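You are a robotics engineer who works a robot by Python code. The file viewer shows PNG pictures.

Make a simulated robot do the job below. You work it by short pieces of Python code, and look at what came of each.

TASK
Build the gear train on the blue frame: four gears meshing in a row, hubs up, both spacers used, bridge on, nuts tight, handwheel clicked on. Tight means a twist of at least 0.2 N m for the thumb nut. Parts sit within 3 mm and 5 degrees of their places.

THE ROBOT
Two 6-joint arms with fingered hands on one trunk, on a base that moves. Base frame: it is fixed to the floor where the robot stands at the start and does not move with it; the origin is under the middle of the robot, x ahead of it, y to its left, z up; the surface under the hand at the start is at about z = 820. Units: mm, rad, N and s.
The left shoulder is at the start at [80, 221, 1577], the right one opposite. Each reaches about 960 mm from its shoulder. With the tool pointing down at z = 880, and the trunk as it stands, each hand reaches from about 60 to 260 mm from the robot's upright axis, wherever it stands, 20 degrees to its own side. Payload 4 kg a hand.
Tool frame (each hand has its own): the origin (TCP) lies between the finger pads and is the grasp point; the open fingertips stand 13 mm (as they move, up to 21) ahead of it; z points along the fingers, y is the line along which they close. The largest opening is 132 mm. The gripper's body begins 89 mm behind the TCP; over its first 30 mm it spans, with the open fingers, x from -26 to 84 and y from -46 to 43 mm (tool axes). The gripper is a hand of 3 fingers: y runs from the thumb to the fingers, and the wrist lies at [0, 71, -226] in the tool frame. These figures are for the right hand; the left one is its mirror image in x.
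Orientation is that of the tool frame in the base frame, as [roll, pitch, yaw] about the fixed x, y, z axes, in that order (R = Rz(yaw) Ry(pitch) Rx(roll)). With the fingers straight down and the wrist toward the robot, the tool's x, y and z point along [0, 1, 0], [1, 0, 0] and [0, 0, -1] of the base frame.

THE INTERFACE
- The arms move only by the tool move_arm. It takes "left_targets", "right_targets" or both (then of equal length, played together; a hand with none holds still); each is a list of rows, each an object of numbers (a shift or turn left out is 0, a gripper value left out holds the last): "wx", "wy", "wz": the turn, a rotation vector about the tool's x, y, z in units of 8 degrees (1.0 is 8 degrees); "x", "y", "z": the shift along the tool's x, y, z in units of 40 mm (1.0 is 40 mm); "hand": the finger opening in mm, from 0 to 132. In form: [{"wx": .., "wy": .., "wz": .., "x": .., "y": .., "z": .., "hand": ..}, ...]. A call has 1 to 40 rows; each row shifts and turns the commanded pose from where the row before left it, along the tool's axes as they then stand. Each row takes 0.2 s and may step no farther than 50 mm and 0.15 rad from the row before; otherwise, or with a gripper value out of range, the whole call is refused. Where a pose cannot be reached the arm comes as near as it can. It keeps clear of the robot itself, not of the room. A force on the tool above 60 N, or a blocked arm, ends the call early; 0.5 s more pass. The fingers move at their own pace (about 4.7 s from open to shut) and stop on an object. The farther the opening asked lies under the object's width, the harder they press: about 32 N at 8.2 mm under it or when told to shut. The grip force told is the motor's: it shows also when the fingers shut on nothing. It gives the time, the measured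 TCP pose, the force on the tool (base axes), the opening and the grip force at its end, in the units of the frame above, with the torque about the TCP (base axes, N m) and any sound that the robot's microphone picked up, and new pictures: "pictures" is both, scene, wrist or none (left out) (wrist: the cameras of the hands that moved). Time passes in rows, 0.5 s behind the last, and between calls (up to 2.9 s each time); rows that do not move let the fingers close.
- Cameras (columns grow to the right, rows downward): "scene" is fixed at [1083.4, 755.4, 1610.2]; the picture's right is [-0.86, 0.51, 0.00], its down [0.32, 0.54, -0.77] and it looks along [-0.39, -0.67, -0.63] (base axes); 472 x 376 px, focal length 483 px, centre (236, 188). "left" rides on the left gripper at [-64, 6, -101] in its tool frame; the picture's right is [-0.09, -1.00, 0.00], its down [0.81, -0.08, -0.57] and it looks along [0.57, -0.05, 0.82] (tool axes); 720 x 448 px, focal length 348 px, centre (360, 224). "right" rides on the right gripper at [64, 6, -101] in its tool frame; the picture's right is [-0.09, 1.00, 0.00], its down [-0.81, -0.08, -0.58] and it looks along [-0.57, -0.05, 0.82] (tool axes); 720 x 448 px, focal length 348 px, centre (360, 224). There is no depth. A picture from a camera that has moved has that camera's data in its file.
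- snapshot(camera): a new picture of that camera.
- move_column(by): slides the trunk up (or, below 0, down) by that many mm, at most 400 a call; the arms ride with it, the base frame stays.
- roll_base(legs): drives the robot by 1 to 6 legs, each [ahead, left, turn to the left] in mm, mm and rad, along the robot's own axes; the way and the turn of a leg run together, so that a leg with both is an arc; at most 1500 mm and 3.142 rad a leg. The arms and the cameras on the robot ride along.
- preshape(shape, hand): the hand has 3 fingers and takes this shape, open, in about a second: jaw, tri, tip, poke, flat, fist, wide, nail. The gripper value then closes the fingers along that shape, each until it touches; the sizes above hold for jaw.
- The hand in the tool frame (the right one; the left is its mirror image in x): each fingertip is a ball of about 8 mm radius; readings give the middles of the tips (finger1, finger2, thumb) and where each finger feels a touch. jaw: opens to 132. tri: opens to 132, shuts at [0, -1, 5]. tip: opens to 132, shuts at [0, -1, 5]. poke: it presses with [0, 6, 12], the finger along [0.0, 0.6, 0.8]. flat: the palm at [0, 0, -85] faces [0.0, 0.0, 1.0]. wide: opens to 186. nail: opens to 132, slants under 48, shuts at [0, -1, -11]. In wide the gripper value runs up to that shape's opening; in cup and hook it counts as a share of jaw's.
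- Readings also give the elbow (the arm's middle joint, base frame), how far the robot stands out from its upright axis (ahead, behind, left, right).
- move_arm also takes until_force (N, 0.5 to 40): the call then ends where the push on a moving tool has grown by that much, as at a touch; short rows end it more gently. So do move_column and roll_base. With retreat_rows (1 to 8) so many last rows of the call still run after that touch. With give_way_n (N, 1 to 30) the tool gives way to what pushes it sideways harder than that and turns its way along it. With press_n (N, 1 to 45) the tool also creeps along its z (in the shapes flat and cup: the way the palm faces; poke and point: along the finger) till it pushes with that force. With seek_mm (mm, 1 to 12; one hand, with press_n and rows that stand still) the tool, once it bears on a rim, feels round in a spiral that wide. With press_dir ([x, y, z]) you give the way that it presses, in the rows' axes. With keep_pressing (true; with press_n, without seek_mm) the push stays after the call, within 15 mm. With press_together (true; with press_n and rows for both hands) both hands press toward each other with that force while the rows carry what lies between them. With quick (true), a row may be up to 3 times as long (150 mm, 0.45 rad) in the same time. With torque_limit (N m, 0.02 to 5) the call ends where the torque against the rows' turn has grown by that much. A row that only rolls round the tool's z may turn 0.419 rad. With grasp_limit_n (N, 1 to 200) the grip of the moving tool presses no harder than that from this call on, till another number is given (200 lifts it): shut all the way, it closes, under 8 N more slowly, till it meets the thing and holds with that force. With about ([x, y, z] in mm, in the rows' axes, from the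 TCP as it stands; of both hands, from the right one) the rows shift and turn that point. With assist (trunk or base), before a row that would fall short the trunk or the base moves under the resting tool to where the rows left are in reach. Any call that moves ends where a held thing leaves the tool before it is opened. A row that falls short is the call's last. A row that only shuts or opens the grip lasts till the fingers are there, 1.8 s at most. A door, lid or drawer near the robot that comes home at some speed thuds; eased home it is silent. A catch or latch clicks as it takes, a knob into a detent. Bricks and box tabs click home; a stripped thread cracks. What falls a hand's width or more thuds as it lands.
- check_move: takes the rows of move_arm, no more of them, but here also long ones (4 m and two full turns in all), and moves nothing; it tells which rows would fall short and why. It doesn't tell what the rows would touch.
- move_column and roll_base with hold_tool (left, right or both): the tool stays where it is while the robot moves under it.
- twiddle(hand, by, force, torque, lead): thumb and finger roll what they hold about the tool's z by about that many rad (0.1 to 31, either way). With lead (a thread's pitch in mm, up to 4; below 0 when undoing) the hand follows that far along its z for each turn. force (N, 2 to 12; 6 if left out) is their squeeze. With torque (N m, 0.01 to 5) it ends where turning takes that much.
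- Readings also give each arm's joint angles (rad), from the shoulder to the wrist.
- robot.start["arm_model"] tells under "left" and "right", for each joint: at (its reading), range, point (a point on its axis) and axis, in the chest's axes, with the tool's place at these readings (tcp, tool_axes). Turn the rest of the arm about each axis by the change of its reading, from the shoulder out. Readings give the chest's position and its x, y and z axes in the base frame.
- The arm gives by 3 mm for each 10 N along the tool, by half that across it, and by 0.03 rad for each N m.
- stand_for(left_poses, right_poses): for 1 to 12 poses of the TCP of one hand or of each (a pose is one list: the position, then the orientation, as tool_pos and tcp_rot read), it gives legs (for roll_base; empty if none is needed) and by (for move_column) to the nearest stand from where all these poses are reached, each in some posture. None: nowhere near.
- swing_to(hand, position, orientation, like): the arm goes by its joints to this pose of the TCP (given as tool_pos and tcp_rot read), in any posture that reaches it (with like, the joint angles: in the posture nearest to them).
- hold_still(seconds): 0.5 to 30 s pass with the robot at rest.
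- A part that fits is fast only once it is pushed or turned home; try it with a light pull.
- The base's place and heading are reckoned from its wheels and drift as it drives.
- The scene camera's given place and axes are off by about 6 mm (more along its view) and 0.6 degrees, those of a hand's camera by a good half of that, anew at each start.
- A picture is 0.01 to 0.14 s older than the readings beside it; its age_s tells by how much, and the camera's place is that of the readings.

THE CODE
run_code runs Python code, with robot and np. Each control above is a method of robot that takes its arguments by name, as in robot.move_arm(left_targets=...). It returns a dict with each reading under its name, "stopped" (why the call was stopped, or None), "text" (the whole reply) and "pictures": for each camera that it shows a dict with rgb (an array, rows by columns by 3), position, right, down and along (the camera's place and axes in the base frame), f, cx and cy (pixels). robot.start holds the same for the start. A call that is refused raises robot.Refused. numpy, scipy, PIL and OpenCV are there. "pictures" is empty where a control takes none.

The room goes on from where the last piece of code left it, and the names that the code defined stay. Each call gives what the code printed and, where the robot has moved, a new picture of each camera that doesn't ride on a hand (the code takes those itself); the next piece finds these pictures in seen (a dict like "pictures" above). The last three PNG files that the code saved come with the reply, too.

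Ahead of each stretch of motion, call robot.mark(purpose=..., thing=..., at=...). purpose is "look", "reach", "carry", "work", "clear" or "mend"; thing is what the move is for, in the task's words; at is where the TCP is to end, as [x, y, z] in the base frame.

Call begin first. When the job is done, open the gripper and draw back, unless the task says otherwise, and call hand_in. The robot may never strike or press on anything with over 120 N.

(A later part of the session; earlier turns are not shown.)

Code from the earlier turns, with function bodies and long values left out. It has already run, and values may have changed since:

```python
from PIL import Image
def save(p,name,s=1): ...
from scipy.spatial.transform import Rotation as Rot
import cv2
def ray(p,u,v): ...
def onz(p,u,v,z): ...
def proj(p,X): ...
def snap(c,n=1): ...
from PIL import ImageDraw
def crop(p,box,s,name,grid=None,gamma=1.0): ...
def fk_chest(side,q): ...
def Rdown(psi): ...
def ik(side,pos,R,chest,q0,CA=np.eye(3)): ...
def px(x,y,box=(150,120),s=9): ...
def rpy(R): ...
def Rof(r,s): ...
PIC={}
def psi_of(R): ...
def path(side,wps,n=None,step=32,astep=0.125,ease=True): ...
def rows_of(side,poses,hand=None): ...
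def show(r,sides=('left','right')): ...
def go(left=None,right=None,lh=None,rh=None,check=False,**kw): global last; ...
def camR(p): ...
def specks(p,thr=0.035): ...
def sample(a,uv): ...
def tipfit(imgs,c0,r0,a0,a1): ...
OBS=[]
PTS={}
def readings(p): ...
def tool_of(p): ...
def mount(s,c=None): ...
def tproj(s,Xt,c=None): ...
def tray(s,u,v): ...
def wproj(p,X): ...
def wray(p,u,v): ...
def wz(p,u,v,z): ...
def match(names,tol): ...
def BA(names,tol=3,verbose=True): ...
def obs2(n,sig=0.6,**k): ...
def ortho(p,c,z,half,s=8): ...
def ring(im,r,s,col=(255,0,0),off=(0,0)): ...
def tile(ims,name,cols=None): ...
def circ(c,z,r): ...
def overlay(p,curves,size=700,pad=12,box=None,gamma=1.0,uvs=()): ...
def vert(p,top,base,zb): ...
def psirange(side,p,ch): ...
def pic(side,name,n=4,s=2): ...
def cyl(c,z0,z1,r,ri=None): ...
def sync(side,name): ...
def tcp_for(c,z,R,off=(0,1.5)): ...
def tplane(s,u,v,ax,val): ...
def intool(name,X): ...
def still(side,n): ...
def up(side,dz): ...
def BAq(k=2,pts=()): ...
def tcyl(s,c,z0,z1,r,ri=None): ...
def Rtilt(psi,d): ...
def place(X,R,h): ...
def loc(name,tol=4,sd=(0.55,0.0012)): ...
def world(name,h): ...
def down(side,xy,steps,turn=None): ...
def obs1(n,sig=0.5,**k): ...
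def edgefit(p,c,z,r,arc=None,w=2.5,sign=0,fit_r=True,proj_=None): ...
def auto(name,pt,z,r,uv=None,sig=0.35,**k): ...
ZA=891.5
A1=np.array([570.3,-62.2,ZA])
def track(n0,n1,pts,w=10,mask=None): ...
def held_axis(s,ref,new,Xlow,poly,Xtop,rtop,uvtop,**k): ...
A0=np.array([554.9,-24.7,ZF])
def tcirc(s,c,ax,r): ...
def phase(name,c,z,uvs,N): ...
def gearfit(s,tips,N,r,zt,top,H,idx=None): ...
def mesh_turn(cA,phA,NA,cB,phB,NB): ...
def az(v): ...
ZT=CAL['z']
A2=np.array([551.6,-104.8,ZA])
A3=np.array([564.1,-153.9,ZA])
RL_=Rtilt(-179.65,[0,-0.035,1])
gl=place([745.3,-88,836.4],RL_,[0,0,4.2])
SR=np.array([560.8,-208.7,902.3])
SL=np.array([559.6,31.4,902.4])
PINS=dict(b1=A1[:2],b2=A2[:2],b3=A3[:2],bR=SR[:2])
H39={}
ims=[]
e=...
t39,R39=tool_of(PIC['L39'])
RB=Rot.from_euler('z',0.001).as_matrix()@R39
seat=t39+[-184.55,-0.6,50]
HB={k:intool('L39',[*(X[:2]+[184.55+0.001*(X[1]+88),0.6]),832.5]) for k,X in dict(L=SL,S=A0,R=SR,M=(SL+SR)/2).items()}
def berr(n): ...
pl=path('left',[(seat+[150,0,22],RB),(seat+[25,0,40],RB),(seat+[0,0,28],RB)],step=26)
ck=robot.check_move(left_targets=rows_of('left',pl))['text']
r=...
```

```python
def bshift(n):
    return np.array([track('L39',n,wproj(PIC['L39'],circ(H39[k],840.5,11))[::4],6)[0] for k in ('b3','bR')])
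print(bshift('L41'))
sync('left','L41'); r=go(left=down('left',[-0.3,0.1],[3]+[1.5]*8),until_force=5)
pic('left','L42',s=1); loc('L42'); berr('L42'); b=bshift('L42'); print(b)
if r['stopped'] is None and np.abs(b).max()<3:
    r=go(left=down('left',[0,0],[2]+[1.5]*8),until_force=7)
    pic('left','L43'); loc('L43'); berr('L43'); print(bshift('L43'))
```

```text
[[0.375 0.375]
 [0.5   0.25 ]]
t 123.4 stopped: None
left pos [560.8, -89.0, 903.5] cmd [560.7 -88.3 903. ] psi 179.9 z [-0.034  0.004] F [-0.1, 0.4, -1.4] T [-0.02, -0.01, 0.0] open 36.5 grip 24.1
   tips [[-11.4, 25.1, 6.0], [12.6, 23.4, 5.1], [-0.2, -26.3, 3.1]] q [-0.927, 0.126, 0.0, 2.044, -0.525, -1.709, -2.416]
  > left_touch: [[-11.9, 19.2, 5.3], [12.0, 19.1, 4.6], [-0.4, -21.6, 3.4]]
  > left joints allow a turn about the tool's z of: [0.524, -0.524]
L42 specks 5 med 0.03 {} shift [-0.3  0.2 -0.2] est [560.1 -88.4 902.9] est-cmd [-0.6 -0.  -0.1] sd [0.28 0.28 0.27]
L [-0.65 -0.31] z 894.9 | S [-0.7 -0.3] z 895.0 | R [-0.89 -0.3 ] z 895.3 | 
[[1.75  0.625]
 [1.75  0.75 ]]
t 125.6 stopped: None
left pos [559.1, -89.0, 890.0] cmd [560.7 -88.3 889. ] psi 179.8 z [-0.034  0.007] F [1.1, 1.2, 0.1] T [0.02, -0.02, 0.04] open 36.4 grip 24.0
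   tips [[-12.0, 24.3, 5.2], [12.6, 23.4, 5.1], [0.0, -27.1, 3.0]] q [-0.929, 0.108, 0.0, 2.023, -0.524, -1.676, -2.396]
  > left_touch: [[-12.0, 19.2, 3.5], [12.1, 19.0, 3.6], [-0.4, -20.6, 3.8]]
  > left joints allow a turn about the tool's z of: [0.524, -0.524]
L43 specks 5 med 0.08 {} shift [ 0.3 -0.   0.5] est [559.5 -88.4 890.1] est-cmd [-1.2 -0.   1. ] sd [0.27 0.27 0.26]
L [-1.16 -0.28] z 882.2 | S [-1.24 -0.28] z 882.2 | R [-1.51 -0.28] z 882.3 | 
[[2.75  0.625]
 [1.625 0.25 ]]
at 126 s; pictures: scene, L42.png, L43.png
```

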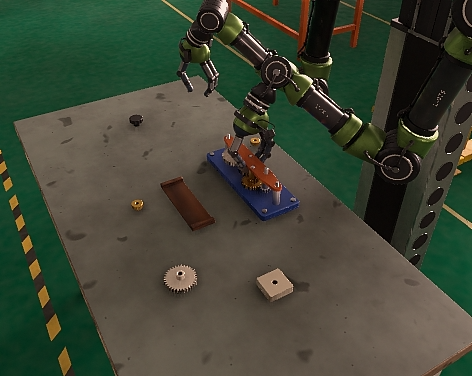

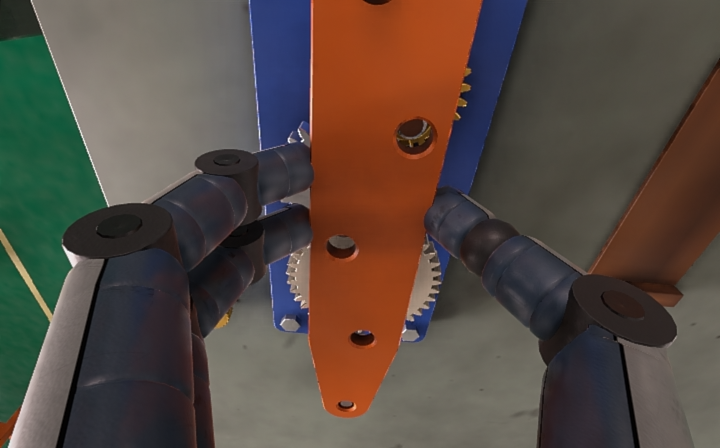

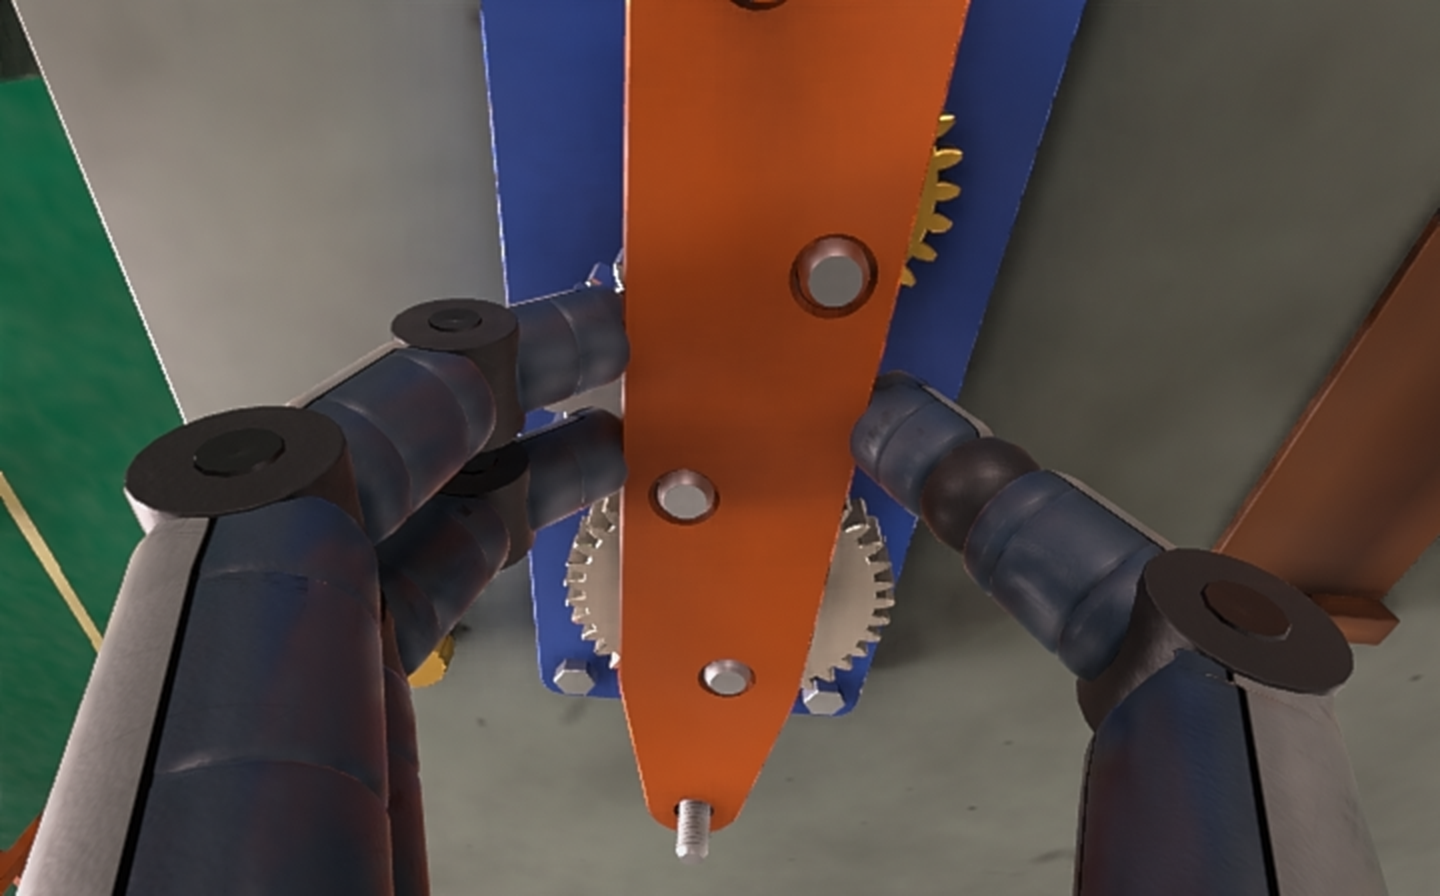

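```python
N2=wz(PIC['R0'],205.5/2,40,836); N1=PTS['nut1'].copy(); WH=wz(PIC['R0'],472.5,305,845); print(N2,N1,WH)
def psirange2(side,p,ch,start=140):
    q0,e=ik(side,p,Rdown(start),ch,np.array([0,0,0,1.2,0,-1.2,-2.2])); 
    if e>0.3: return None
    out=[]
    for sg in (-1,1):
        q=q0; a=start
        while abs(a-start)<400:
            q2,e=ik(side,p,Rdown(a+5*sg),ch,q)
            if e>0.3: break
            a+=5*sg; q=q2
        out.append(a)
    return out,round(q0[3],2)
for cz in (1337,1420,1480,1530):
    ch=np.array([184.6,1.2,cz]); print(cz,[(n,psirange2('right',p,ch,s)) for n,p,s in [('nut2',[*N2[:2],836],135),('nut2h',[*N2[:2],930],145),('postR',[*SR[:2],912],150),('postL',[*SL[:2],912],180),('nut1',[*N1[:2],836],150),('wheel',[*WH[:2],846],120),('w2',[*A0[:2],925],180)]])
p=PIC['L43']; zz=np.arange(890,902,0.05); 
prof=np.mean([sample(p['rgb'],wproj(p,np.c_[np.full_like(zz,SR[0]+dx),np.full_like(zz,SR[1]+3.9),zz])).mean(1) for dx in (-.5,0,.5)],0)
import matplotlib; matplotlib.use('Agg')
```

```text
[ 460.051 -230.029  836.   ] [ 857.144 -135.712  836.064] [ 721.202 -495.989  845.   ]
1337 [('nut2', ([95, 170], np.float64(2.45))), ('nut2h', None), ('postR', ([115, 170], np.float64(2.45))), ('postL', ([145, 210], np.float64(2.2))), ('nut1', ([40, 180], np.float64(1.31))), ('wheel', ([45, 140], np.float64(1.64))), ('w2', ([145, 205], np.float64(2.34)))]
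1420 [('nut2', ([75, 170], np.float64(2.21))), ('nut2h', ([95, 170], np.float64(2.49))), ('postR', ([95, 175], np.float64(2.27))), ('postL', ([130, 210], np.float64(2.03))), ('nut1', ([85, 180], np.float64(1.07))), ('wheel', ([15, 140], np.float64(1.43))), ('w2', ([125, 205], np.float64(2.17)))]
1480 [('nut2', ([60, 170], np.float64(2.02))), ('nut2h', ([85, 170], np.float64(2.32))), ('postR', ([80, 175], np.float64(2.11))), ('postL', ([115, 210], np.float64(1.89))), ('nut1', ([115, 180], np.float64(0.79))), ('wheel', ([10, 140], np.float64(1.24))), ('w2', ([115, 205], np.float64(2.03)))]
1530 [('nut2', ([35, 170], np.float64(1.85))), ('nut2h', ([70, 170], np.float64(2.17))), ('postR', ([70, 175], np.float64(1.96))), ('postL', ([105, 210], np.float64(1.74))), ('nut1', None), ('wheel', ([50, 140], np.float64(1.03))), ('w2', ([100, 205], np.float64(1.89)))]
Traceback (most recent call last):
  File "code55", line 19, in <module>
    import matplotlib; matplotlib.use('Agg')
    ^^^^^^^^^^^^^^^^^
ModuleNotFoundError: No module named 'matplotlib'
at 126 s; pictures: none, as the robot has not moved
```

```python
def side_view(p,c,z0,z1,half,rad,s=16):
    o=wray(p,360,224)[0]; d=(o-np.r_[c[:2],0])[:2]; d/=np.linalg.norm(d); e=np.array([-d[1],d[0]])
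    a,z=np.meshgrid(np.arange(-half,half,1/s),np.arange(z1,z0,-1/s)); f=np.sqrt((rad**2-a**2).clip(0))
    X=np.stack([c[0]+a*e[0]+f*d[0],c[1]+a*e[1]+f*d[1],z],-1); uv=wproj(p,X)
    im=Image.fromarray(cv2.remap(p['rgb'].astype(np.float32),(uv[...,0]-.5).astype(np.float32),(uv[...,1]-.5).astype(np.float32),cv2.INTER_CUBIC).clip(0,255).astype(np.uint8)); dr=ImageDraw.Draw(im)
    for k in range(int(z0)+1,int(z1)): 
        dr.line([(0,(z1-k)*s),(8,(z1-k)*s)],fill=(255,255,0))
        if k%2==0: dr.text((10,(z1-k)*s-5),str(k),fill=(255,255,0))
    return im
tile([side_view(PIC[n],c,880,905,7,4,24) for n,c in (('L43',SR),('L28',SR),('L35',SR),('R22',SL))],'a.png')
tile([overlay(PIC[n],[circ(N1,836.5,14),circ(N1,826.5,14),circ(N1,ZT,8)],500,gamma=0.8) for n in ('R10','L7','R7')],'b.png')
```

```text
at 126 s; pictures: a.png, b.png
```

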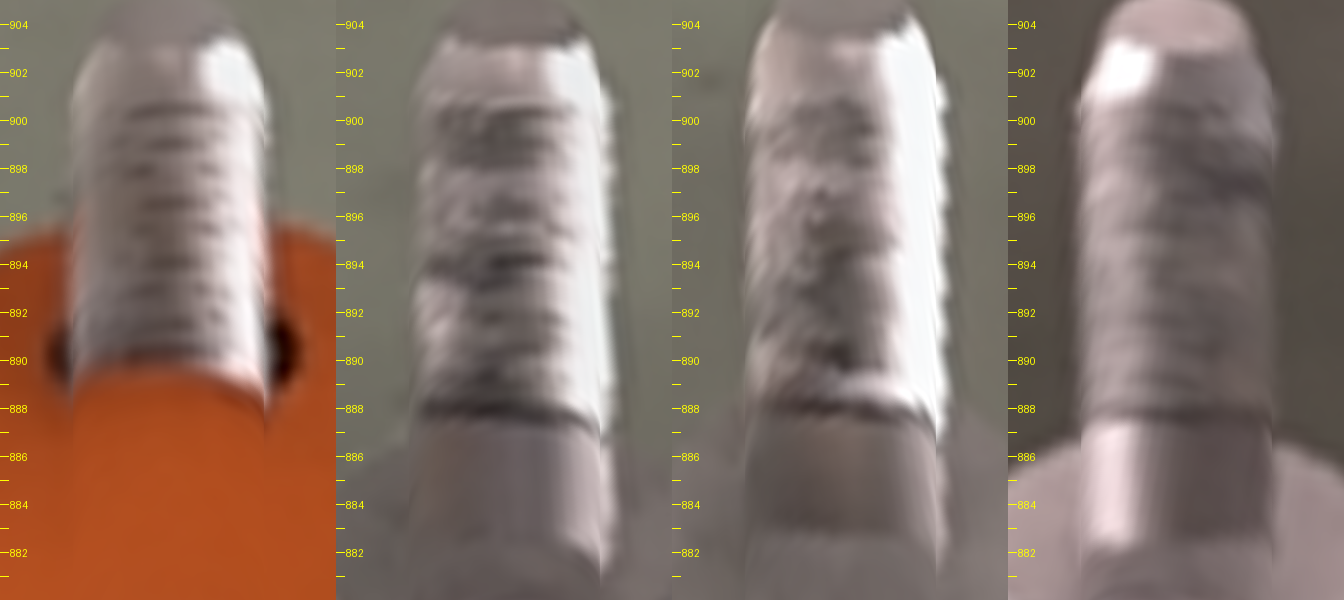

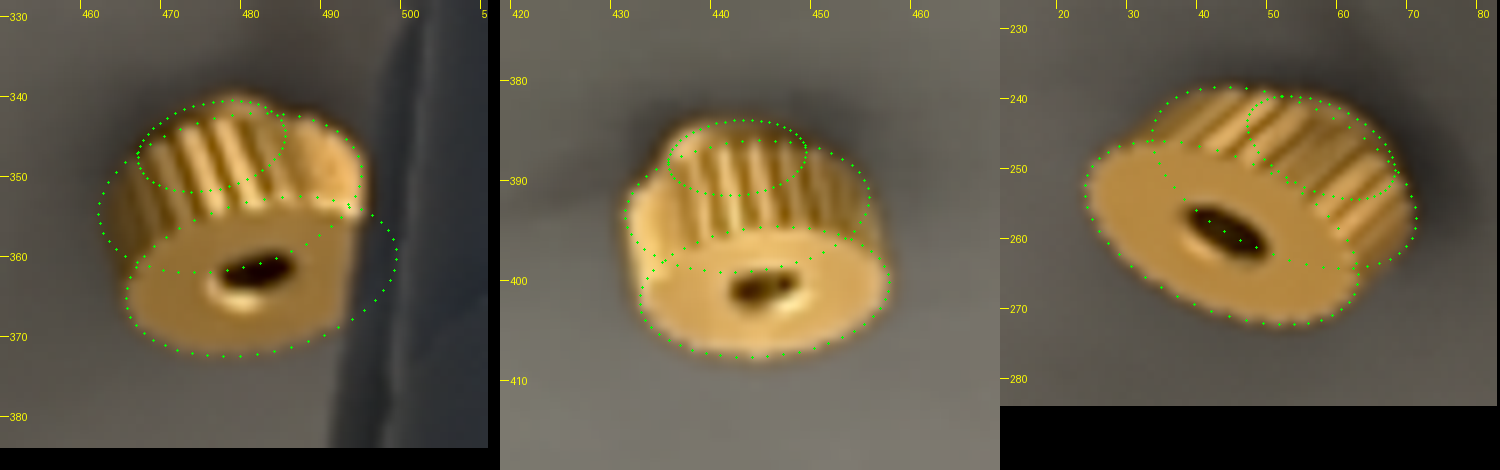

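```python
robot.mark(purpose='clear',thing='bridge',at=[545,330,1020])
r=go(left=still('left',1),lh=58)
r=robot.move_column(by=130,hold_tool='right'); last=r; show(r); print(r['chest position'])
pic('left','L44',s=1); loc('L44'); pic('right','R44',s=0); loc('R44'); sync('left','L44'); sync('right','R44')
RR_=Rtilt(135,[0,-0.05,1]); tr=place([*N2[:2],866],RR_,[0,1.3,4.2])
pl=path('left',[([545,330,1020],Rdown(-140))],n=14)
pr=path('right',[(tr+[8,-25,35],RR_),(tr,RR_)],n=14)
ck=robot.check_move(left_targets=rows_of('left',pl),right_targets=rows_of('right',pr))['text']; print(ck)
if ck.startswith('every row') and r['stopped'] is None:
    robot.mark(purpose='reach',thing='thumb nut',at=(tr-[0,0,34]).tolist())
    r=go(left=pl,right=pr,rh=40); pic('right','R45'); loc('R45')
```

```text
t 126.8 stopped: None
left pos [559.3, -89.1, 889.8] cmd [560.7 -88.3 889. ] psi 179.9 z [-0.033  0.005] F [0.8, 0.4, 0.5] T [-0.01, -0.01, -0.02] open 57.4 grip 0.1
   tips [[-11.9, 37.4, 4.8], [11.6, 36.7, 5.1], [0.1, -37.2, 4.5]] q [-0.927, 0.108, 0.0, 2.021, -0.522, -1.676, -2.396]
  > left_mean force: [-0.32, -0.07, 0.33]
  > right_mean force: [0.01, -0.14, -0.06]
  > left joints allow a turn about the tool's z of: [0.524, -0.524]
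t 129.4 stopped: None
left pos [559.6, -87.8, 1018.4] cmd [560.7 -88.3 889. ] psi 179.9 z [-0.033  0.005] F [-0.6, 0.1, 0.8] T [-0.02, 0.02, -0.05] open 57.8 grip 0.1
   tips [[-11.9, 37.4, 4.8], [11.6, 36.7, 5.1], [0.1, -37.2, 4.5]] q [-0.927, 0.108, 0.0, 2.019, -0.522, -1.672, -2.395]
right pos [546.3, -412.9, 939.3] cmd [ 545. -410.  940.] psi 125.4 z [-0.049  0.064] F [0.2, 0.4, -0.2] T [0.01, -0.03, -0.07] open 45.0 grip 0.0
   tips [[11.6, 29.2, 5.0], [-11.9, 29.8, 5.3], [-0.4, -30.6, 3.9]] q [0.527, -0.215, 0.0, 2.121, -0.25, -1.339, -2.73]
[184.5, -0.5, 1468.0]
L44 specks 13 med 0.07 {} shift [ 0.2 -0.5  0.1] est [ 559.8  -88.4 1018.8] est-cmd [ -0.9  -0.  129.8] sd [0.31 0.26 0.3 ]
R44 specks 14 med 0.09 {} shift [-0.4  0.8 -0.1] est [ 546.4 -411.3  939. ] est-cmd [ 1.4 -1.3 -1. ] sd [0.17 0.16 0.16]
right hand would fall short: row 5, 6, 7, 8, 9, 10, 11, 12, 13, 14 (row 5: the arm would meet the robot's body; short by 12.0 mm and 0.017 rad; another posture of the arm reaches the last pose; with assist the robot looks for a place from which the rows are in reach)
left fingertips at the last pose, as now bent (base frame): [[507.0, 315.0, 1014.0], [523.0, 297.0, 1014.0], [572.0, 354.0, 1015.0]]
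right fingertips at the last pose, as now bent (base frame): [[431.0, -217.0, 867.0], [448.0, -200.0, 867.0], [483.0, -252.0, 865.0]]
at 129 s; pictures: scene, L44.png
```

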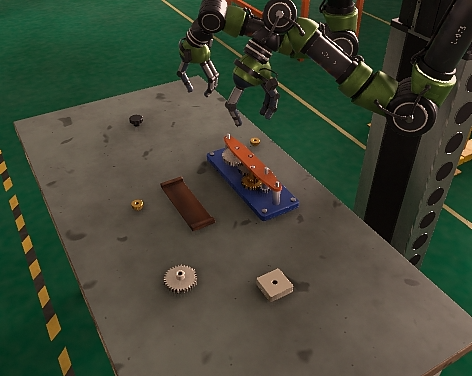

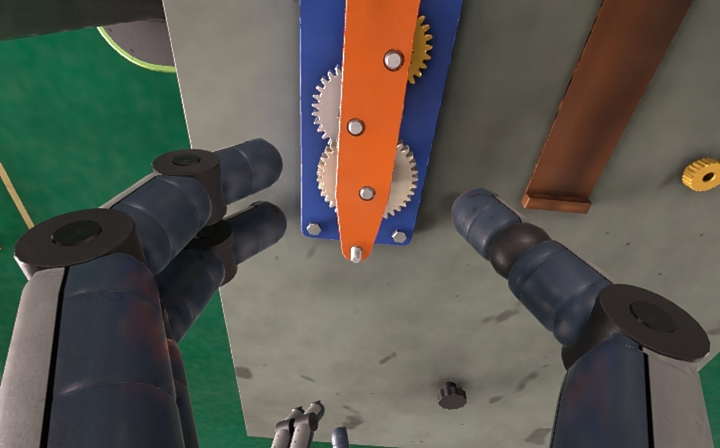

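```python
robot.mark(purpose='clear',thing='bridge',at=[545,330,1020])
r=go(left=pl)
go(right=pr,check=True)
ch=np.array(r['chest position']); q=np.array(r['right_joint angles'])
for p_,R_ in pr[1::2]:
    q,e=ik('right',p_,R_,ch,q); print(q.round(2),round(e,1),(fk_chest('right',q)[2][3]+ch).round(0))
```

```text
t 133.4 stopped: None
left pos [543.1, 329.3, 1019.1] cmd [ 545.  330. 1020.] psi -139.8 z [ 0.003 -0.001] F [-0.1, 0.2, 0.1] T [-0.01, 0.01, -0.02] open 57.8 grip 0.1
   tips [[-11.9, 37.4, 4.8], [11.6, 36.7, 5.1], [0.1, -37.2, 4.5]] q [0.269, -0.309, 0.0, 2.429, -0.272, -1.47, -2.772]
  > left joints allow a turn about the tool's z of: [0.175, -0.873]
right hand would fall short: row 5, 6, 7, 8, 9, 10, 11, 12, 13, 14 (row 5: the arm would meet the robot's body; short by 12.0 mm and 0.017 rad; another posture of the arm reaches the last pose; with assist the robot looks for a place from which the rows are in reach)
right fingertips at the last pose, as now bent (base frame): [[431.0, -217.0, 867.0], [448.0, -200.0, 867.0], [483.0, -252.0, 865.0]]
[ 0.46 -0.28  0.    2.17 -0.28 -1.33 -2.69] 0.0 [ 198. -190. 1096.]
[ 0.38 -0.38  0.    2.23 -0.31 -1.31 -2.62] 0.0 [ 163. -183. 1105.]
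[ 0.27 -0.46  0.    2.27 -0.35 -1.28 -2.54] 0.0 [ 132. -185. 1114.]
[ 0.15 -0.53  0.    2.28 -0.41 -1.26 -2.44] 0.0 [ 106. -197. 1123.]
[ 0.02 -0.57  0.    2.27 -0.46 -1.25 -2.32] 0.0 [  88. -217. 1131.]
[-0.11 -0.6   0.    2.24 -0.52 -1.25 -2.18] 0.0 [  81. -240. 1135.]
[-0.19 -0.6   0.    2.17 -0.56 -1.23 -2.06] 0.0 [  83. -255. 1135.]
at 133 s; pictures: scene
```

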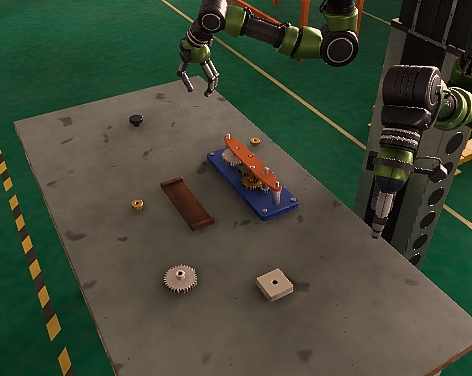

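```python
cands={}
for ps in (135,120):
  for mid in ([520,-270,925],[500,-255,915]):
    RR_=Rtilt(ps,[0,-0.05,1]); tr=place([*N2[:2],866],RR_,[0,1.3,4.2])
    pp=path('right',[(mid,Rtilt(122,[0,-0.05,1])),(tr+[4,-2,22],RR_),(tr,RR_)],step=26)
    full=pp+[(tr-[0,0,17],RR_),(tr-[0,0,35],RR_)]
    print(ps,mid,robot.check_move(right_targets=rows_of('right',full))['text'].split('\n')[0]); cands[(ps,mid[0])]=pp
```

```text
135 [520, -270, 925] every row is in reach
135 [500, -255, 915] every row is in reach
120 [520, -270, 925] every row is in reach
120 [500, -255, 915] every row is in reach
at 133 s; pictures: scene
```

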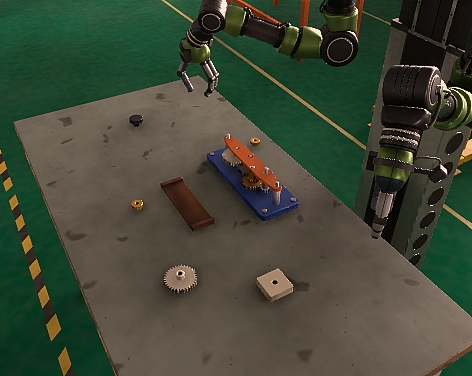

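```python
RR_=Rtilt(120,[0,-0.05,1]); robot.mark(purpose='reach',thing='thumb nut',at=[*N2[:2],836])
r=go(right=cands[(120,520)],rh=40); pic('right','R45'); loc('R45')
xy,rr,u,e=edgefit(PIC['R45'],N2,836.5,14,arc=(170,370),w=5); print(xy,rr,e)
overlay(PIC['R45'],[circ(xy,836.5,14),circ(xy,826.5,14),circ(xy,835.5,4)],600).save('a.png')
```

```text
t 136.0 stopped: None
right pos [459.3, -229.5, 870.2] cmd [ 460.8 -231.3  870.1] psi 120.3 z [-0.022  0.041] F [-0.5, 0.3, 0.6] T [0.01, -0.03, 0.01] open 39.1 grip 0.0
   tips [[11.8, 28.3, 6.3], [-12.3, 27.8, 6.1], [-0.3, -29.5, 4.2]] q [-0.241, -0.569, 0.0, 2.161, -0.628, -1.412, -1.812]
  > right joints allow a turn about the tool's z of: [0.873, -0.873]
R45 specks 3 med 0.17 {} shift [ 0.3 -1.   1. ] est [ 460.6 -230.8  871.6] est-cmd [-0.2  0.5  1.5] sd [0.14 0.16 0.27]
[ 459.2   -230.767] 13.961818713432384 0.2836638723196955
at 136 s; pictures: scene, R45.png, a.png
```

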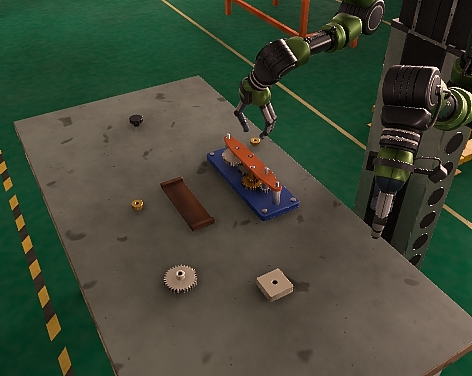

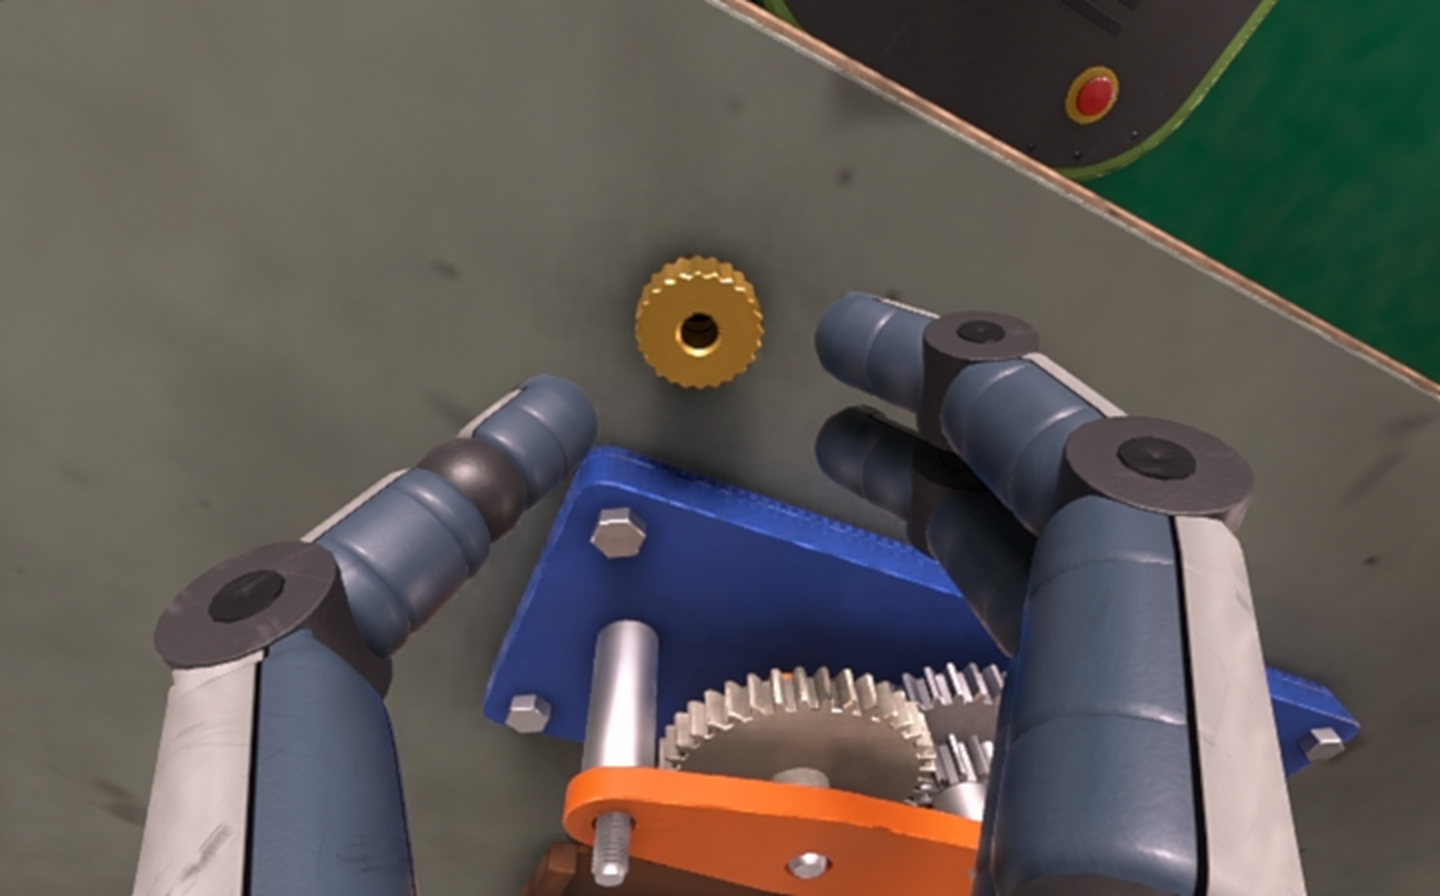

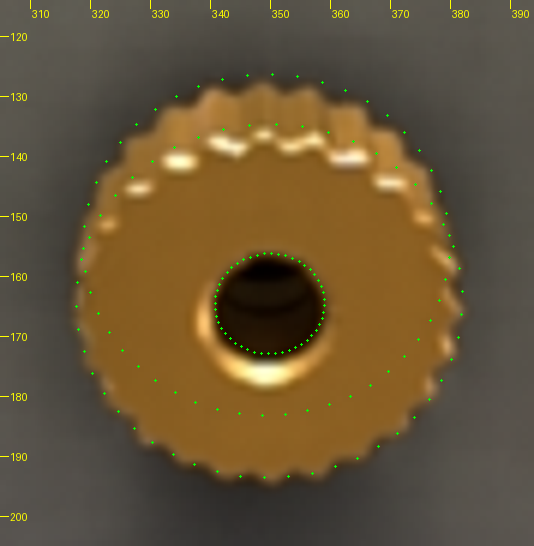

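```python
N2=np.array([459.5,-230.6]); RR_=Rdown(120); gr=place([*N2,831.8],RR_,[-0.3,1.5,4.3]); sync('right','R45')
r=go(right=path('right',[(gr,RR_)],n=4),rh=36)
r=go(right=still('right',2),rh=0,grasp_limit_n=8)
pic('right','R46',s=0); loc('R46')
if 15<r['right_opening']<30 and r['right_gripper_force']>4:
    sync('right','R46'); zb=tool_of(PIC['R46'])[0][2]-ZT; hR=np.array([-0.3,1.2,zb]); RR_=Rtilt(160,[0,-0.02,1]); tr=place(SR+[0,0,5],RR_,hR)
    pr=path('right',[up('right',25),([505,-224,925],Rdown(138)),(tr+[-6,-2,10],RR_),(tr,RR_)],step=24)
    print(np.array([p_+R_@hR for p_,R_ in pr]).round(0).tolist())
    ck=robot.check_move(right_targets=rows_of('right',pr))['text']; print(ck)
    if ck.startswith('every row'):
        robot.mark(purpose='carry',thing='thumb nut',at=(tr-[0,0,7]).tolist())
        r=go(right=pr); pic('right','R47'); loc('R47')
        tile([crop(PIC[n],(290,140,430,270),6,None,10) for n in ('R46','R47')],'a.png')
```

```text
t 137.2 stopped: None
right pos [461.0, -232.7, 834.8] cmd [ 460.  -232.   836.1] psi 119.8 z [-0.004  0.003] F [-0.2, 0.9, 0.3] T [-0.02, 0.02, -0.01] open 35.3 grip 0.0
   tips [[12.1, 25.9, 6.3], [-11.7, 26.4, 7.0], [0.3, -27.0, 4.6]] q [-0.29, -0.557, 0.0, 2.039, -0.693, -1.358, -1.693]
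  > right joints allow a turn about the tool's z of: [1.047, -0.873]
t 139.3 stopped: None
right pos [460.6, -231.0, 833.7] cmd [ 460.  -232.   836.1] psi 119.8 z [-0.003  0.001] F [-0.6, 0.7, 0.3] T [-0.04, 0.04, 0.03] open 19.1 grip 8.1
   tips [[12.8, 17.8, 4.2], [-12.1, 16.7, 5.5], [0.6, -18.7, 3.9]] q [-0.293, -0.555, 0.0, 2.037, -0.693, -1.361, -1.689]
  > left_mean force: [0.21, 0.11, 0.03]
  > right_mean force: [0.14, 0.04, 0.0]
  > right_touch: [[8.2, 12.0, 5.2], [-8.2, 12.2, 5.3], [-0.2, -13.3, 4.3]]
  > right joints allow a turn about the tool's z of: [1.047, -0.873]
R46 specks 2 med 0.92 {} shift [ 0.1 -0.8  0.7] est [ 460.9 -232.   835.2] est-cmd [ 0.9  0.  -0.9] sd [0.14 0.18 0.35]
[[461.0, -231.0, 833.0], [462.0, -231.0, 856.0], [473.0, -229.0, 880.0], [490.0, -226.0, 901.0], [506.0, -223.0, 911.0], [522.0, -219.0, 914.0], [540.0, -215.0, 916.0], [555.0, -211.0, 917.0], [561.0, -209.0, 907.0]]
every row is in reach
right fingertips at the last pose, as now bent (base frame): [[541.0, -214.0, 917.0], [549.0, -192.0, 917.0], [579.0, -215.0, 918.0]]
t 141.6 stopped: None
right pos [562.7, -209.8, 921.6] cmd [ 562.1 -209.5  921.9] psi 159.6 z [-0.015  0.005] F [0.3, 0.1, -0.1] T [0.03, 0.04, 0.02] open 19.1 grip 7.9
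   tips [[12.8, 17.8, 4.2], [-12.1, 16.7, 5.5], [0.6, -18.7, 3.9]] q [-0.147, -0.375, 0.0, 2.187, -0.333, -1.211, -2.618]
  > right_touch: [[8.0, 12.2, 5.4], [-7.7, 12.1, 5.6], [-0.1, -12.7, 4.4]]
  > right joints allow a turn about the tool's z of: [1.222, -0.175]
R47 specks 10 med 0.11 {} shift [0.1 0.7 0.4] est [ 562.3 -208.8  922.4] est-cmd [0.2 0.7 0.5] sd [0.19 0.17 0.18]
at 142 s; pictures: scene, R47.png, a.png
```

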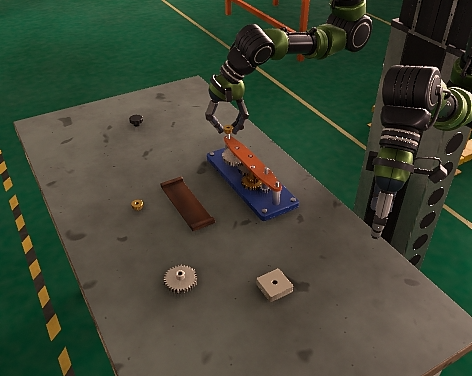

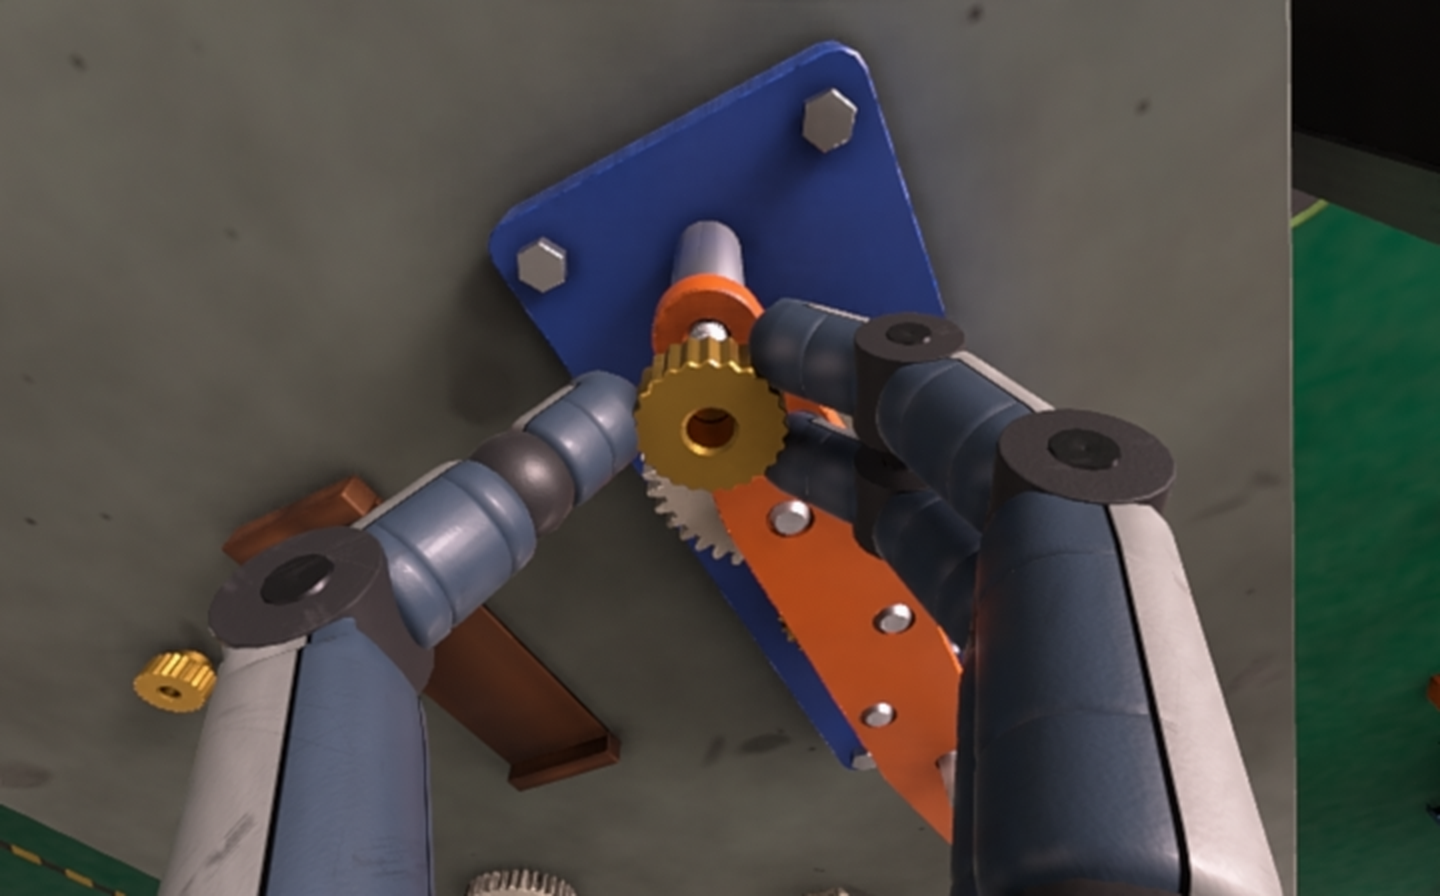

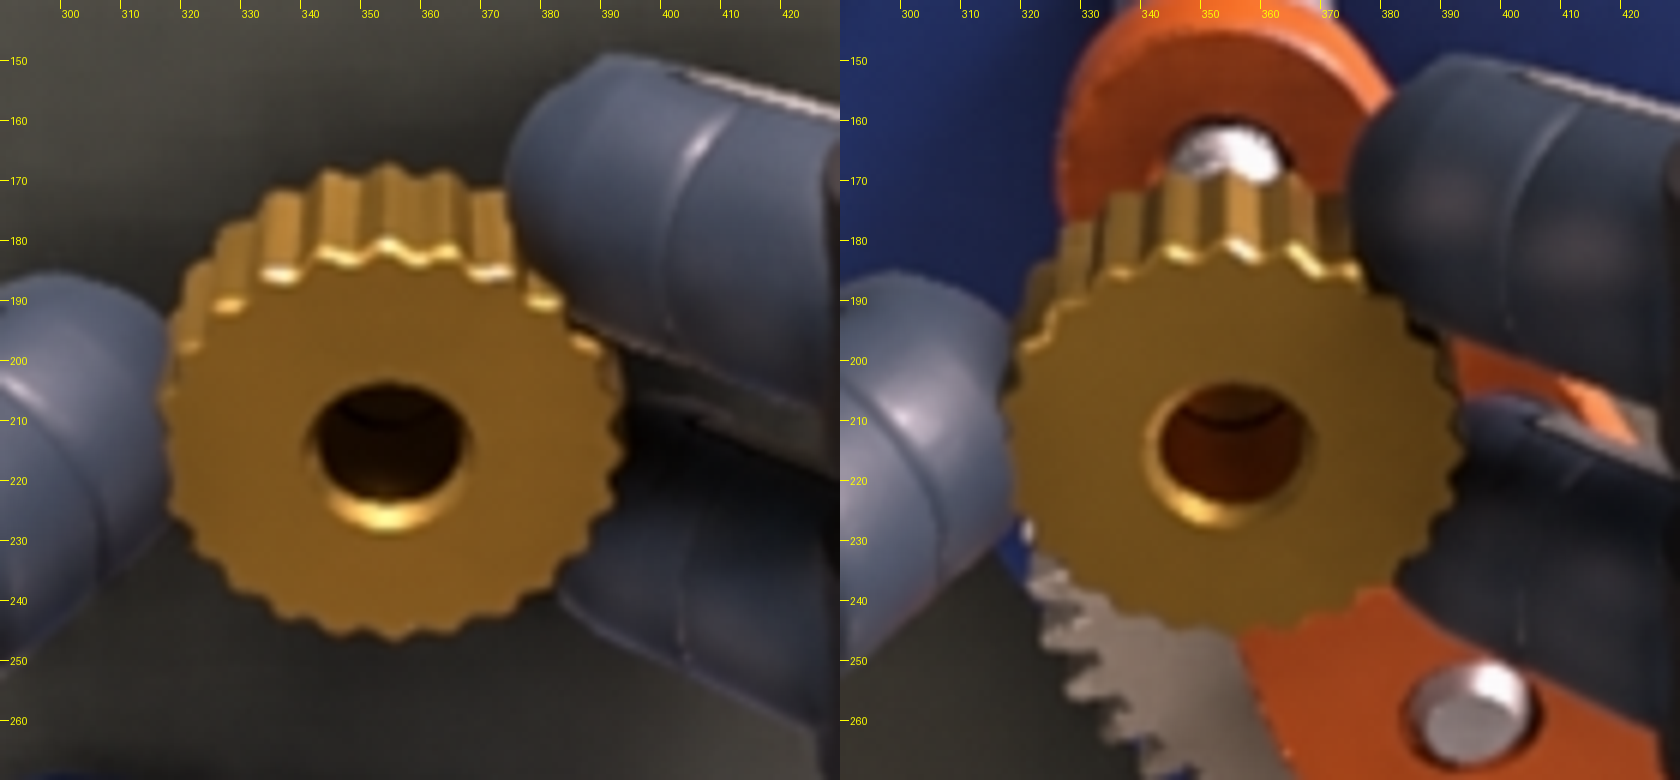

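```python
for a in ('a3','a2','a1'): auto('R47',a,ZA,3.8,w=1.5)
loc('R47')
tipsN=[(318.3,224.5),(317,215.5),(316.5,206.5),(319.8,198),(325.3,190.8),(333.5,185),(343.7,181.5),(354.7,180),(365.7,181),(375.3,184.5),(383.3,190),(390,197),(394,206),(394.3,215.5),(392.5,224),(388,232),(381.5,238.5),(374,242.7),(365.5,245.5),(355.7,246.7),(346,245.7),(336.5,242.7),(328.3,238),(322.3,232)]
c,ax,e0=gearfit('right',tipsN,24,14,zb-15.7,(355.2,214.8),0.3)
hR=c+ax*15.7; e=world('R47',hR)-SR; print(hR,e)
```

```text
R47 a3 [ 564.4 -153.8] r 3.93 [395.1 261.7] e 0.12
R47 a2 [ 552. -105.] r 3.99 [447.  311.9] e 0.12
R47 a1 [570.4 -62.4] r 4.10 [439.5 359.5] e 0.12
R47 specks 10 med 0.16 {'a3': np.float64(0.4), 'a2': np.float64(0.5), 'a1': np.float64(0.2)} shift [-0.1  0.8  0.4] est [ 562.1 -208.8  922.4] est-cmd [-0.   0.7  0.5] sd [0.12 0.13 0.12]
centre [-0.69  1.62 -1.01] axis [-0.043 -0.006  0.999] r 13.86 rms 0.60
[-1.36   1.522 14.677] [0.103 1.815 5.497]
at 142 s; pictures: none, as the robot has not moved
```

```python
hR=np.array([-0.55,1.6,14.7]); RR_=Rdown(160); sync('right','R47')
pr=[(place(SR+[0,0,z],RR_,hR),RR_) for z in (3.5,2,1,0,-1,-2,-3,-4,-5,-6,-7,-8,-9)]
r=go(right=pr,until_force=2.5)
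pic('right','R48',s=0); loc('R48')
for a in ('a3','a2','a1'): auto('R48',a,ZA,3.8,w=1.5)
loc('R48'); print(world('R48',hR)-SR)
S=snap('scene',6); tile([crop(PIC['R48'],(290,130,430,290),5,None,10),crop(S,(205,110,255,160),14,None,10)],'a.png')
```

```text
t 144.6 stopped: stopped in row 13 (right hand): the force on the tool changed by as much as was asked; the commanded pose now lies on the row's line, as far along as the tool got
right pos [561.6, -211.4, 909.8] cmd [ 562.1 -209.8  908. ] psi 160.0 z [-0.001  0.002] F [0.6, 0.0, -1.2] T [0.01, 0.01, 0.02] open 19.1 grip 7.9
   tips [[12.8, 17.8, 4.2], [-12.1, 16.7, 5.5], [0.6, -18.7, 3.9]] q [-0.145, -0.391, 0.0, 2.159, -0.339, -1.152, -2.608]
  > right_touch: [[8.3, 12.4, 5.1], [-7.3, 12.0, 5.3], [0.1, -12.6, 4.6]]
  > right joints allow a turn about the tool's z of: [1.222, -0.175]
  > stopped in row 13 (right hand): the force on the tool changed by as much as was asked; the commanded pose now lies on the row's line, as far along as the tool got
R48 specks 7 med 0.11 {} shift [0.3 0.6 0. ] est [ 561.9 -209.9  910.2] est-cmd [-0.2 -0.2  2.2] sd [0.2  0.19 0.18]
R48 a3 [ 564.  -153.8] r 4.07 [398.  280.2] e 0.11
R48 a2 [ 551.6 -104.9] r 3.95 [451.8 331.6] e 0.12
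R48 a1 [570.3 -62.3] r 3.86 [442.3 378.9] e 0.11
R48 specks 7 med 0.08 {'a3': np.float64(0.1), 'a2': np.float64(0.1), 'a1': np.float64(0.1)} shift [0.3 0.6 0. ] est [ 561.9 -209.9  910.2] est-cmd [-0.2 -0.2  2.2] sd [0.11 0.13 0.11]
[-0.23  -0.133 -6.81 ]
at 145 s; pictures: scene, a.png
```

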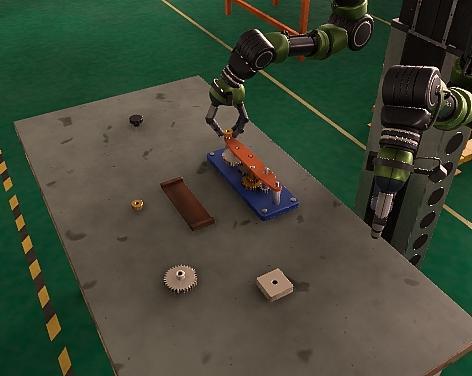

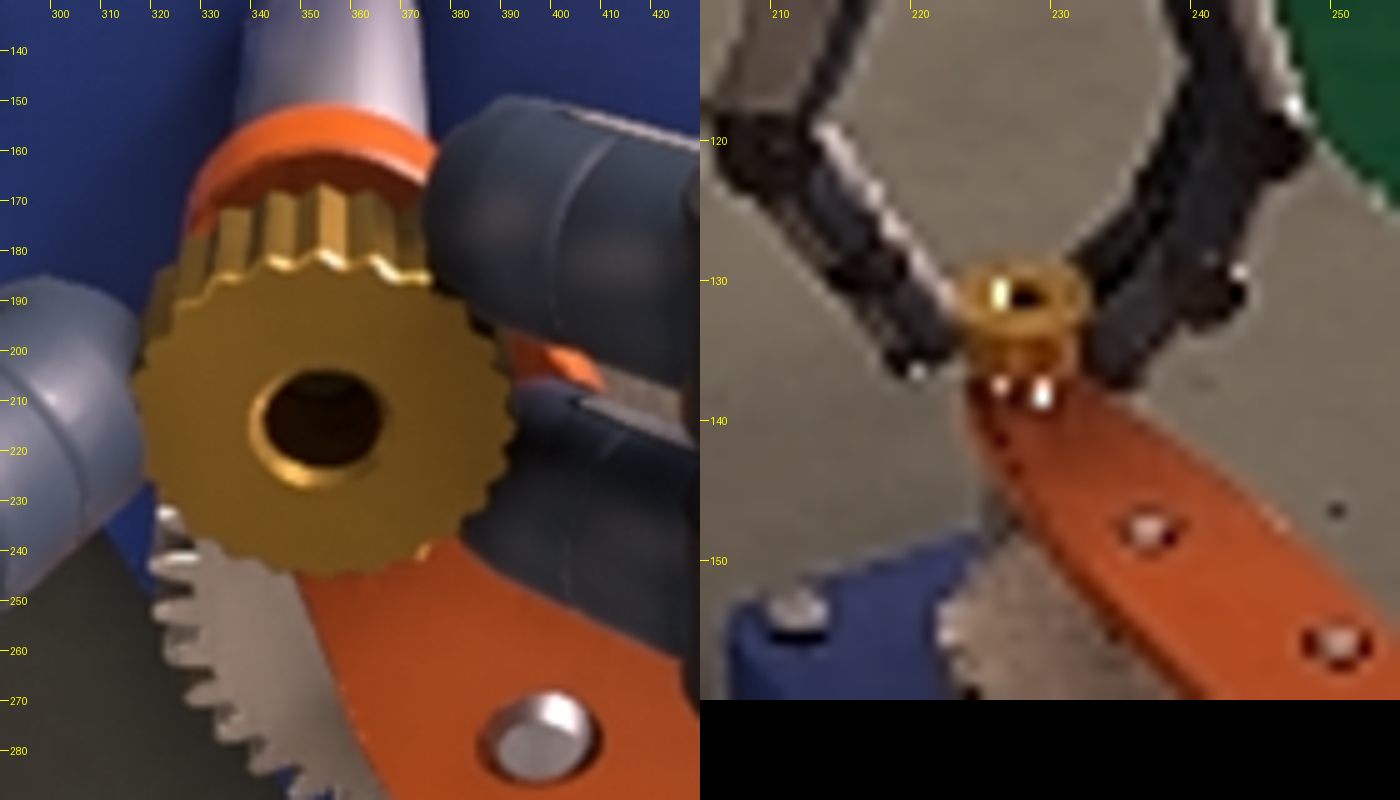

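```python
def nutz(name,S_,z0):
    p=PIC[name]; best=[]
    xy,rr,u,e=edgefit(p,S_,z0-1.2,4.15,arc=(160,380),w=4,sign=1)
    o,d=wray(p,*u); t=((S_-o)[:2]@d[:2])/(d[:2]@d[:2]); X=o+t*d
    print(name,'hole px',u.round(1),'r %.2f e %.2f'%(rr,e),'off',(X-S_)[:2].round(2),'nut top z %.2f'%(X[2]+1.2)); return X[2]+1.2
z=nutz('R48',SR,911.4)
robot.mark(purpose='work',thing='thumb nut',at=[562,-210,905])
r=robot.twiddle(hand='right',by=6.3,force=6,lead=1.25,torque=0.3); last=r; show(r,['right'])
pic('right','R49',s=1); loc('R49')
for a in ('a3','a2','a1'): auto('R49',a,ZA,3.8,w=1.5)
loc('R49'); z=nutz('R49',SR,z-1.2)
```

```text
R48 hole px [354.6 214.1] r 4.10 e 0.10 off [ 0.01 -0.  ] nut top z 911.50
t 204.5 stopped: None
right pos [558.8, -208.1, 907.8] cmd [ 562.1 -209.8  908. ] psi 140.5 z [0.018 0.021] F [-0.2, 0.6, 0.0] T [0.01, 0.01, 0.02] open 25.7 grip 0.2
   tips [[11.0, 20.8, 4.6], [-11.6, 22.0, 5.6], [0.4, -23.1, 4.7]] q [-0.208, -0.363, 0.0, 2.136, -0.531, -1.312, -2.217]
  > left_mean force: [0.32, 0.19, 0.08]
  > right_mean force: [0.84, -0.07, -0.05]
  > fingers rolled: 6.301
  > strokes: 12
R49 specks 10 med 0.10 {} shift [ 0.7 -1.   1.2] est [ 560.4 -209.4  909.4] est-cmd [-1.7  0.4  1.4] sd [0.15 0.17 0.17]
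R49 a3 [ 564.5 -153.8] r 3.61 [429.8 264.7] e 0.30
R49 a2 [ 552.7 -104.8] r 3.90 [506.8 302.2] e 0.57
R49 a1 [571.8 -60.2] r 4.31 [517.7 352.9] e 0.41
R49 specks 10 med 0.43 {'a3': np.float64(0.4), 'a2': np.float64(1.7), 'a1': np.float64(2.1)} shift [ 0.4 -0.9  1.2] est [ 560.2 -209.3  909.4] est-cmd [-1.9  0.4  1.4] sd [0.12 0.12 0.12]
R49 hole px [351.5 214. ] r 4.09 e 0.11 off [-0.24  0.26] nut top z 910.28
at 205 s; pictures: scene, R49.png
```

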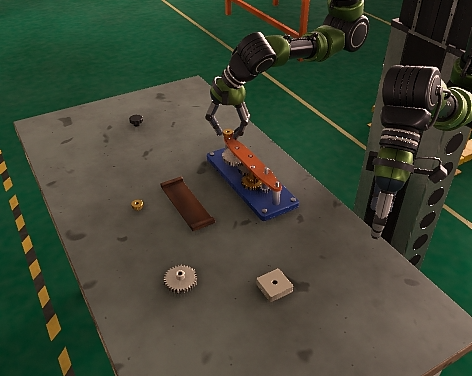

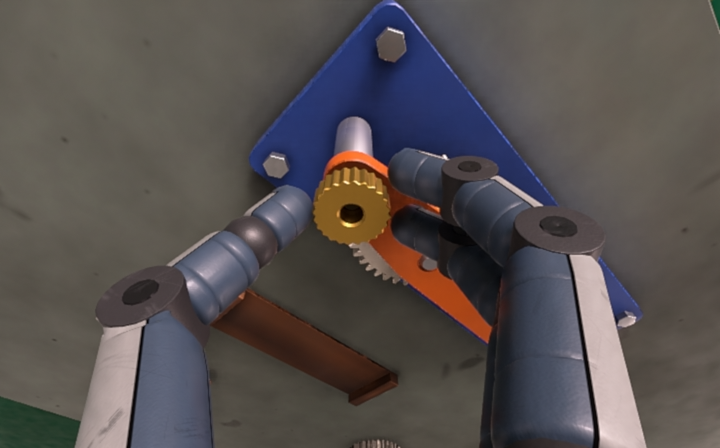

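```python
OBS[:]=[o for o in OBS if not(o[0]=='R49' and o[1] in('a1','a2'))]
(t1,R1_),(t2,R2_)=readings(PIC['R49']); print(t1,R1_[:2,2],psi_of(R1_),t2,R2_[:2,2],psi_of(R2_))
loc('R49'); sync('right','R49')
hN=np.array([-0.4,1.0,0])
pr=path('right',[(place([*SR[:2],910.5],Rdown(172),hN),Rdown(172))])
def roll(deg,prof):
    w=np.array(prof,float); w=w/w.sum()*deg/8
    return [dict(wz=float(a)) for a in w]
PROF=[0.5,1,1.2,1.2,1.2,1,0.5]
print(robot.check_move(right_targets=rows_of('right',pr)+roll(86,PROF))['text'])
```

```text
[ 558.8 -208.1  907.8] [0.018 0.021] 140.51058764117016 [ 560.75  -208.713  908.535] [0.015 0.022] 140.47736326329718
R49 specks 10 med 0.18 {'a3': np.float64(0.7)} shift [ 0.5 -0.9  1.2] est [ 560.3 -209.4  909.4] est-cmd [-1.8  0.4  1.4] sd [0.13 0.13 0.13]
every row is in reach
right fingertips at the last pose, as now bent (base frame): [[551.0, -187.0, 905.0], [575.0, -189.0, 904.0], [559.0, -233.0, 905.0]]
at 205 s; pictures: scene
```

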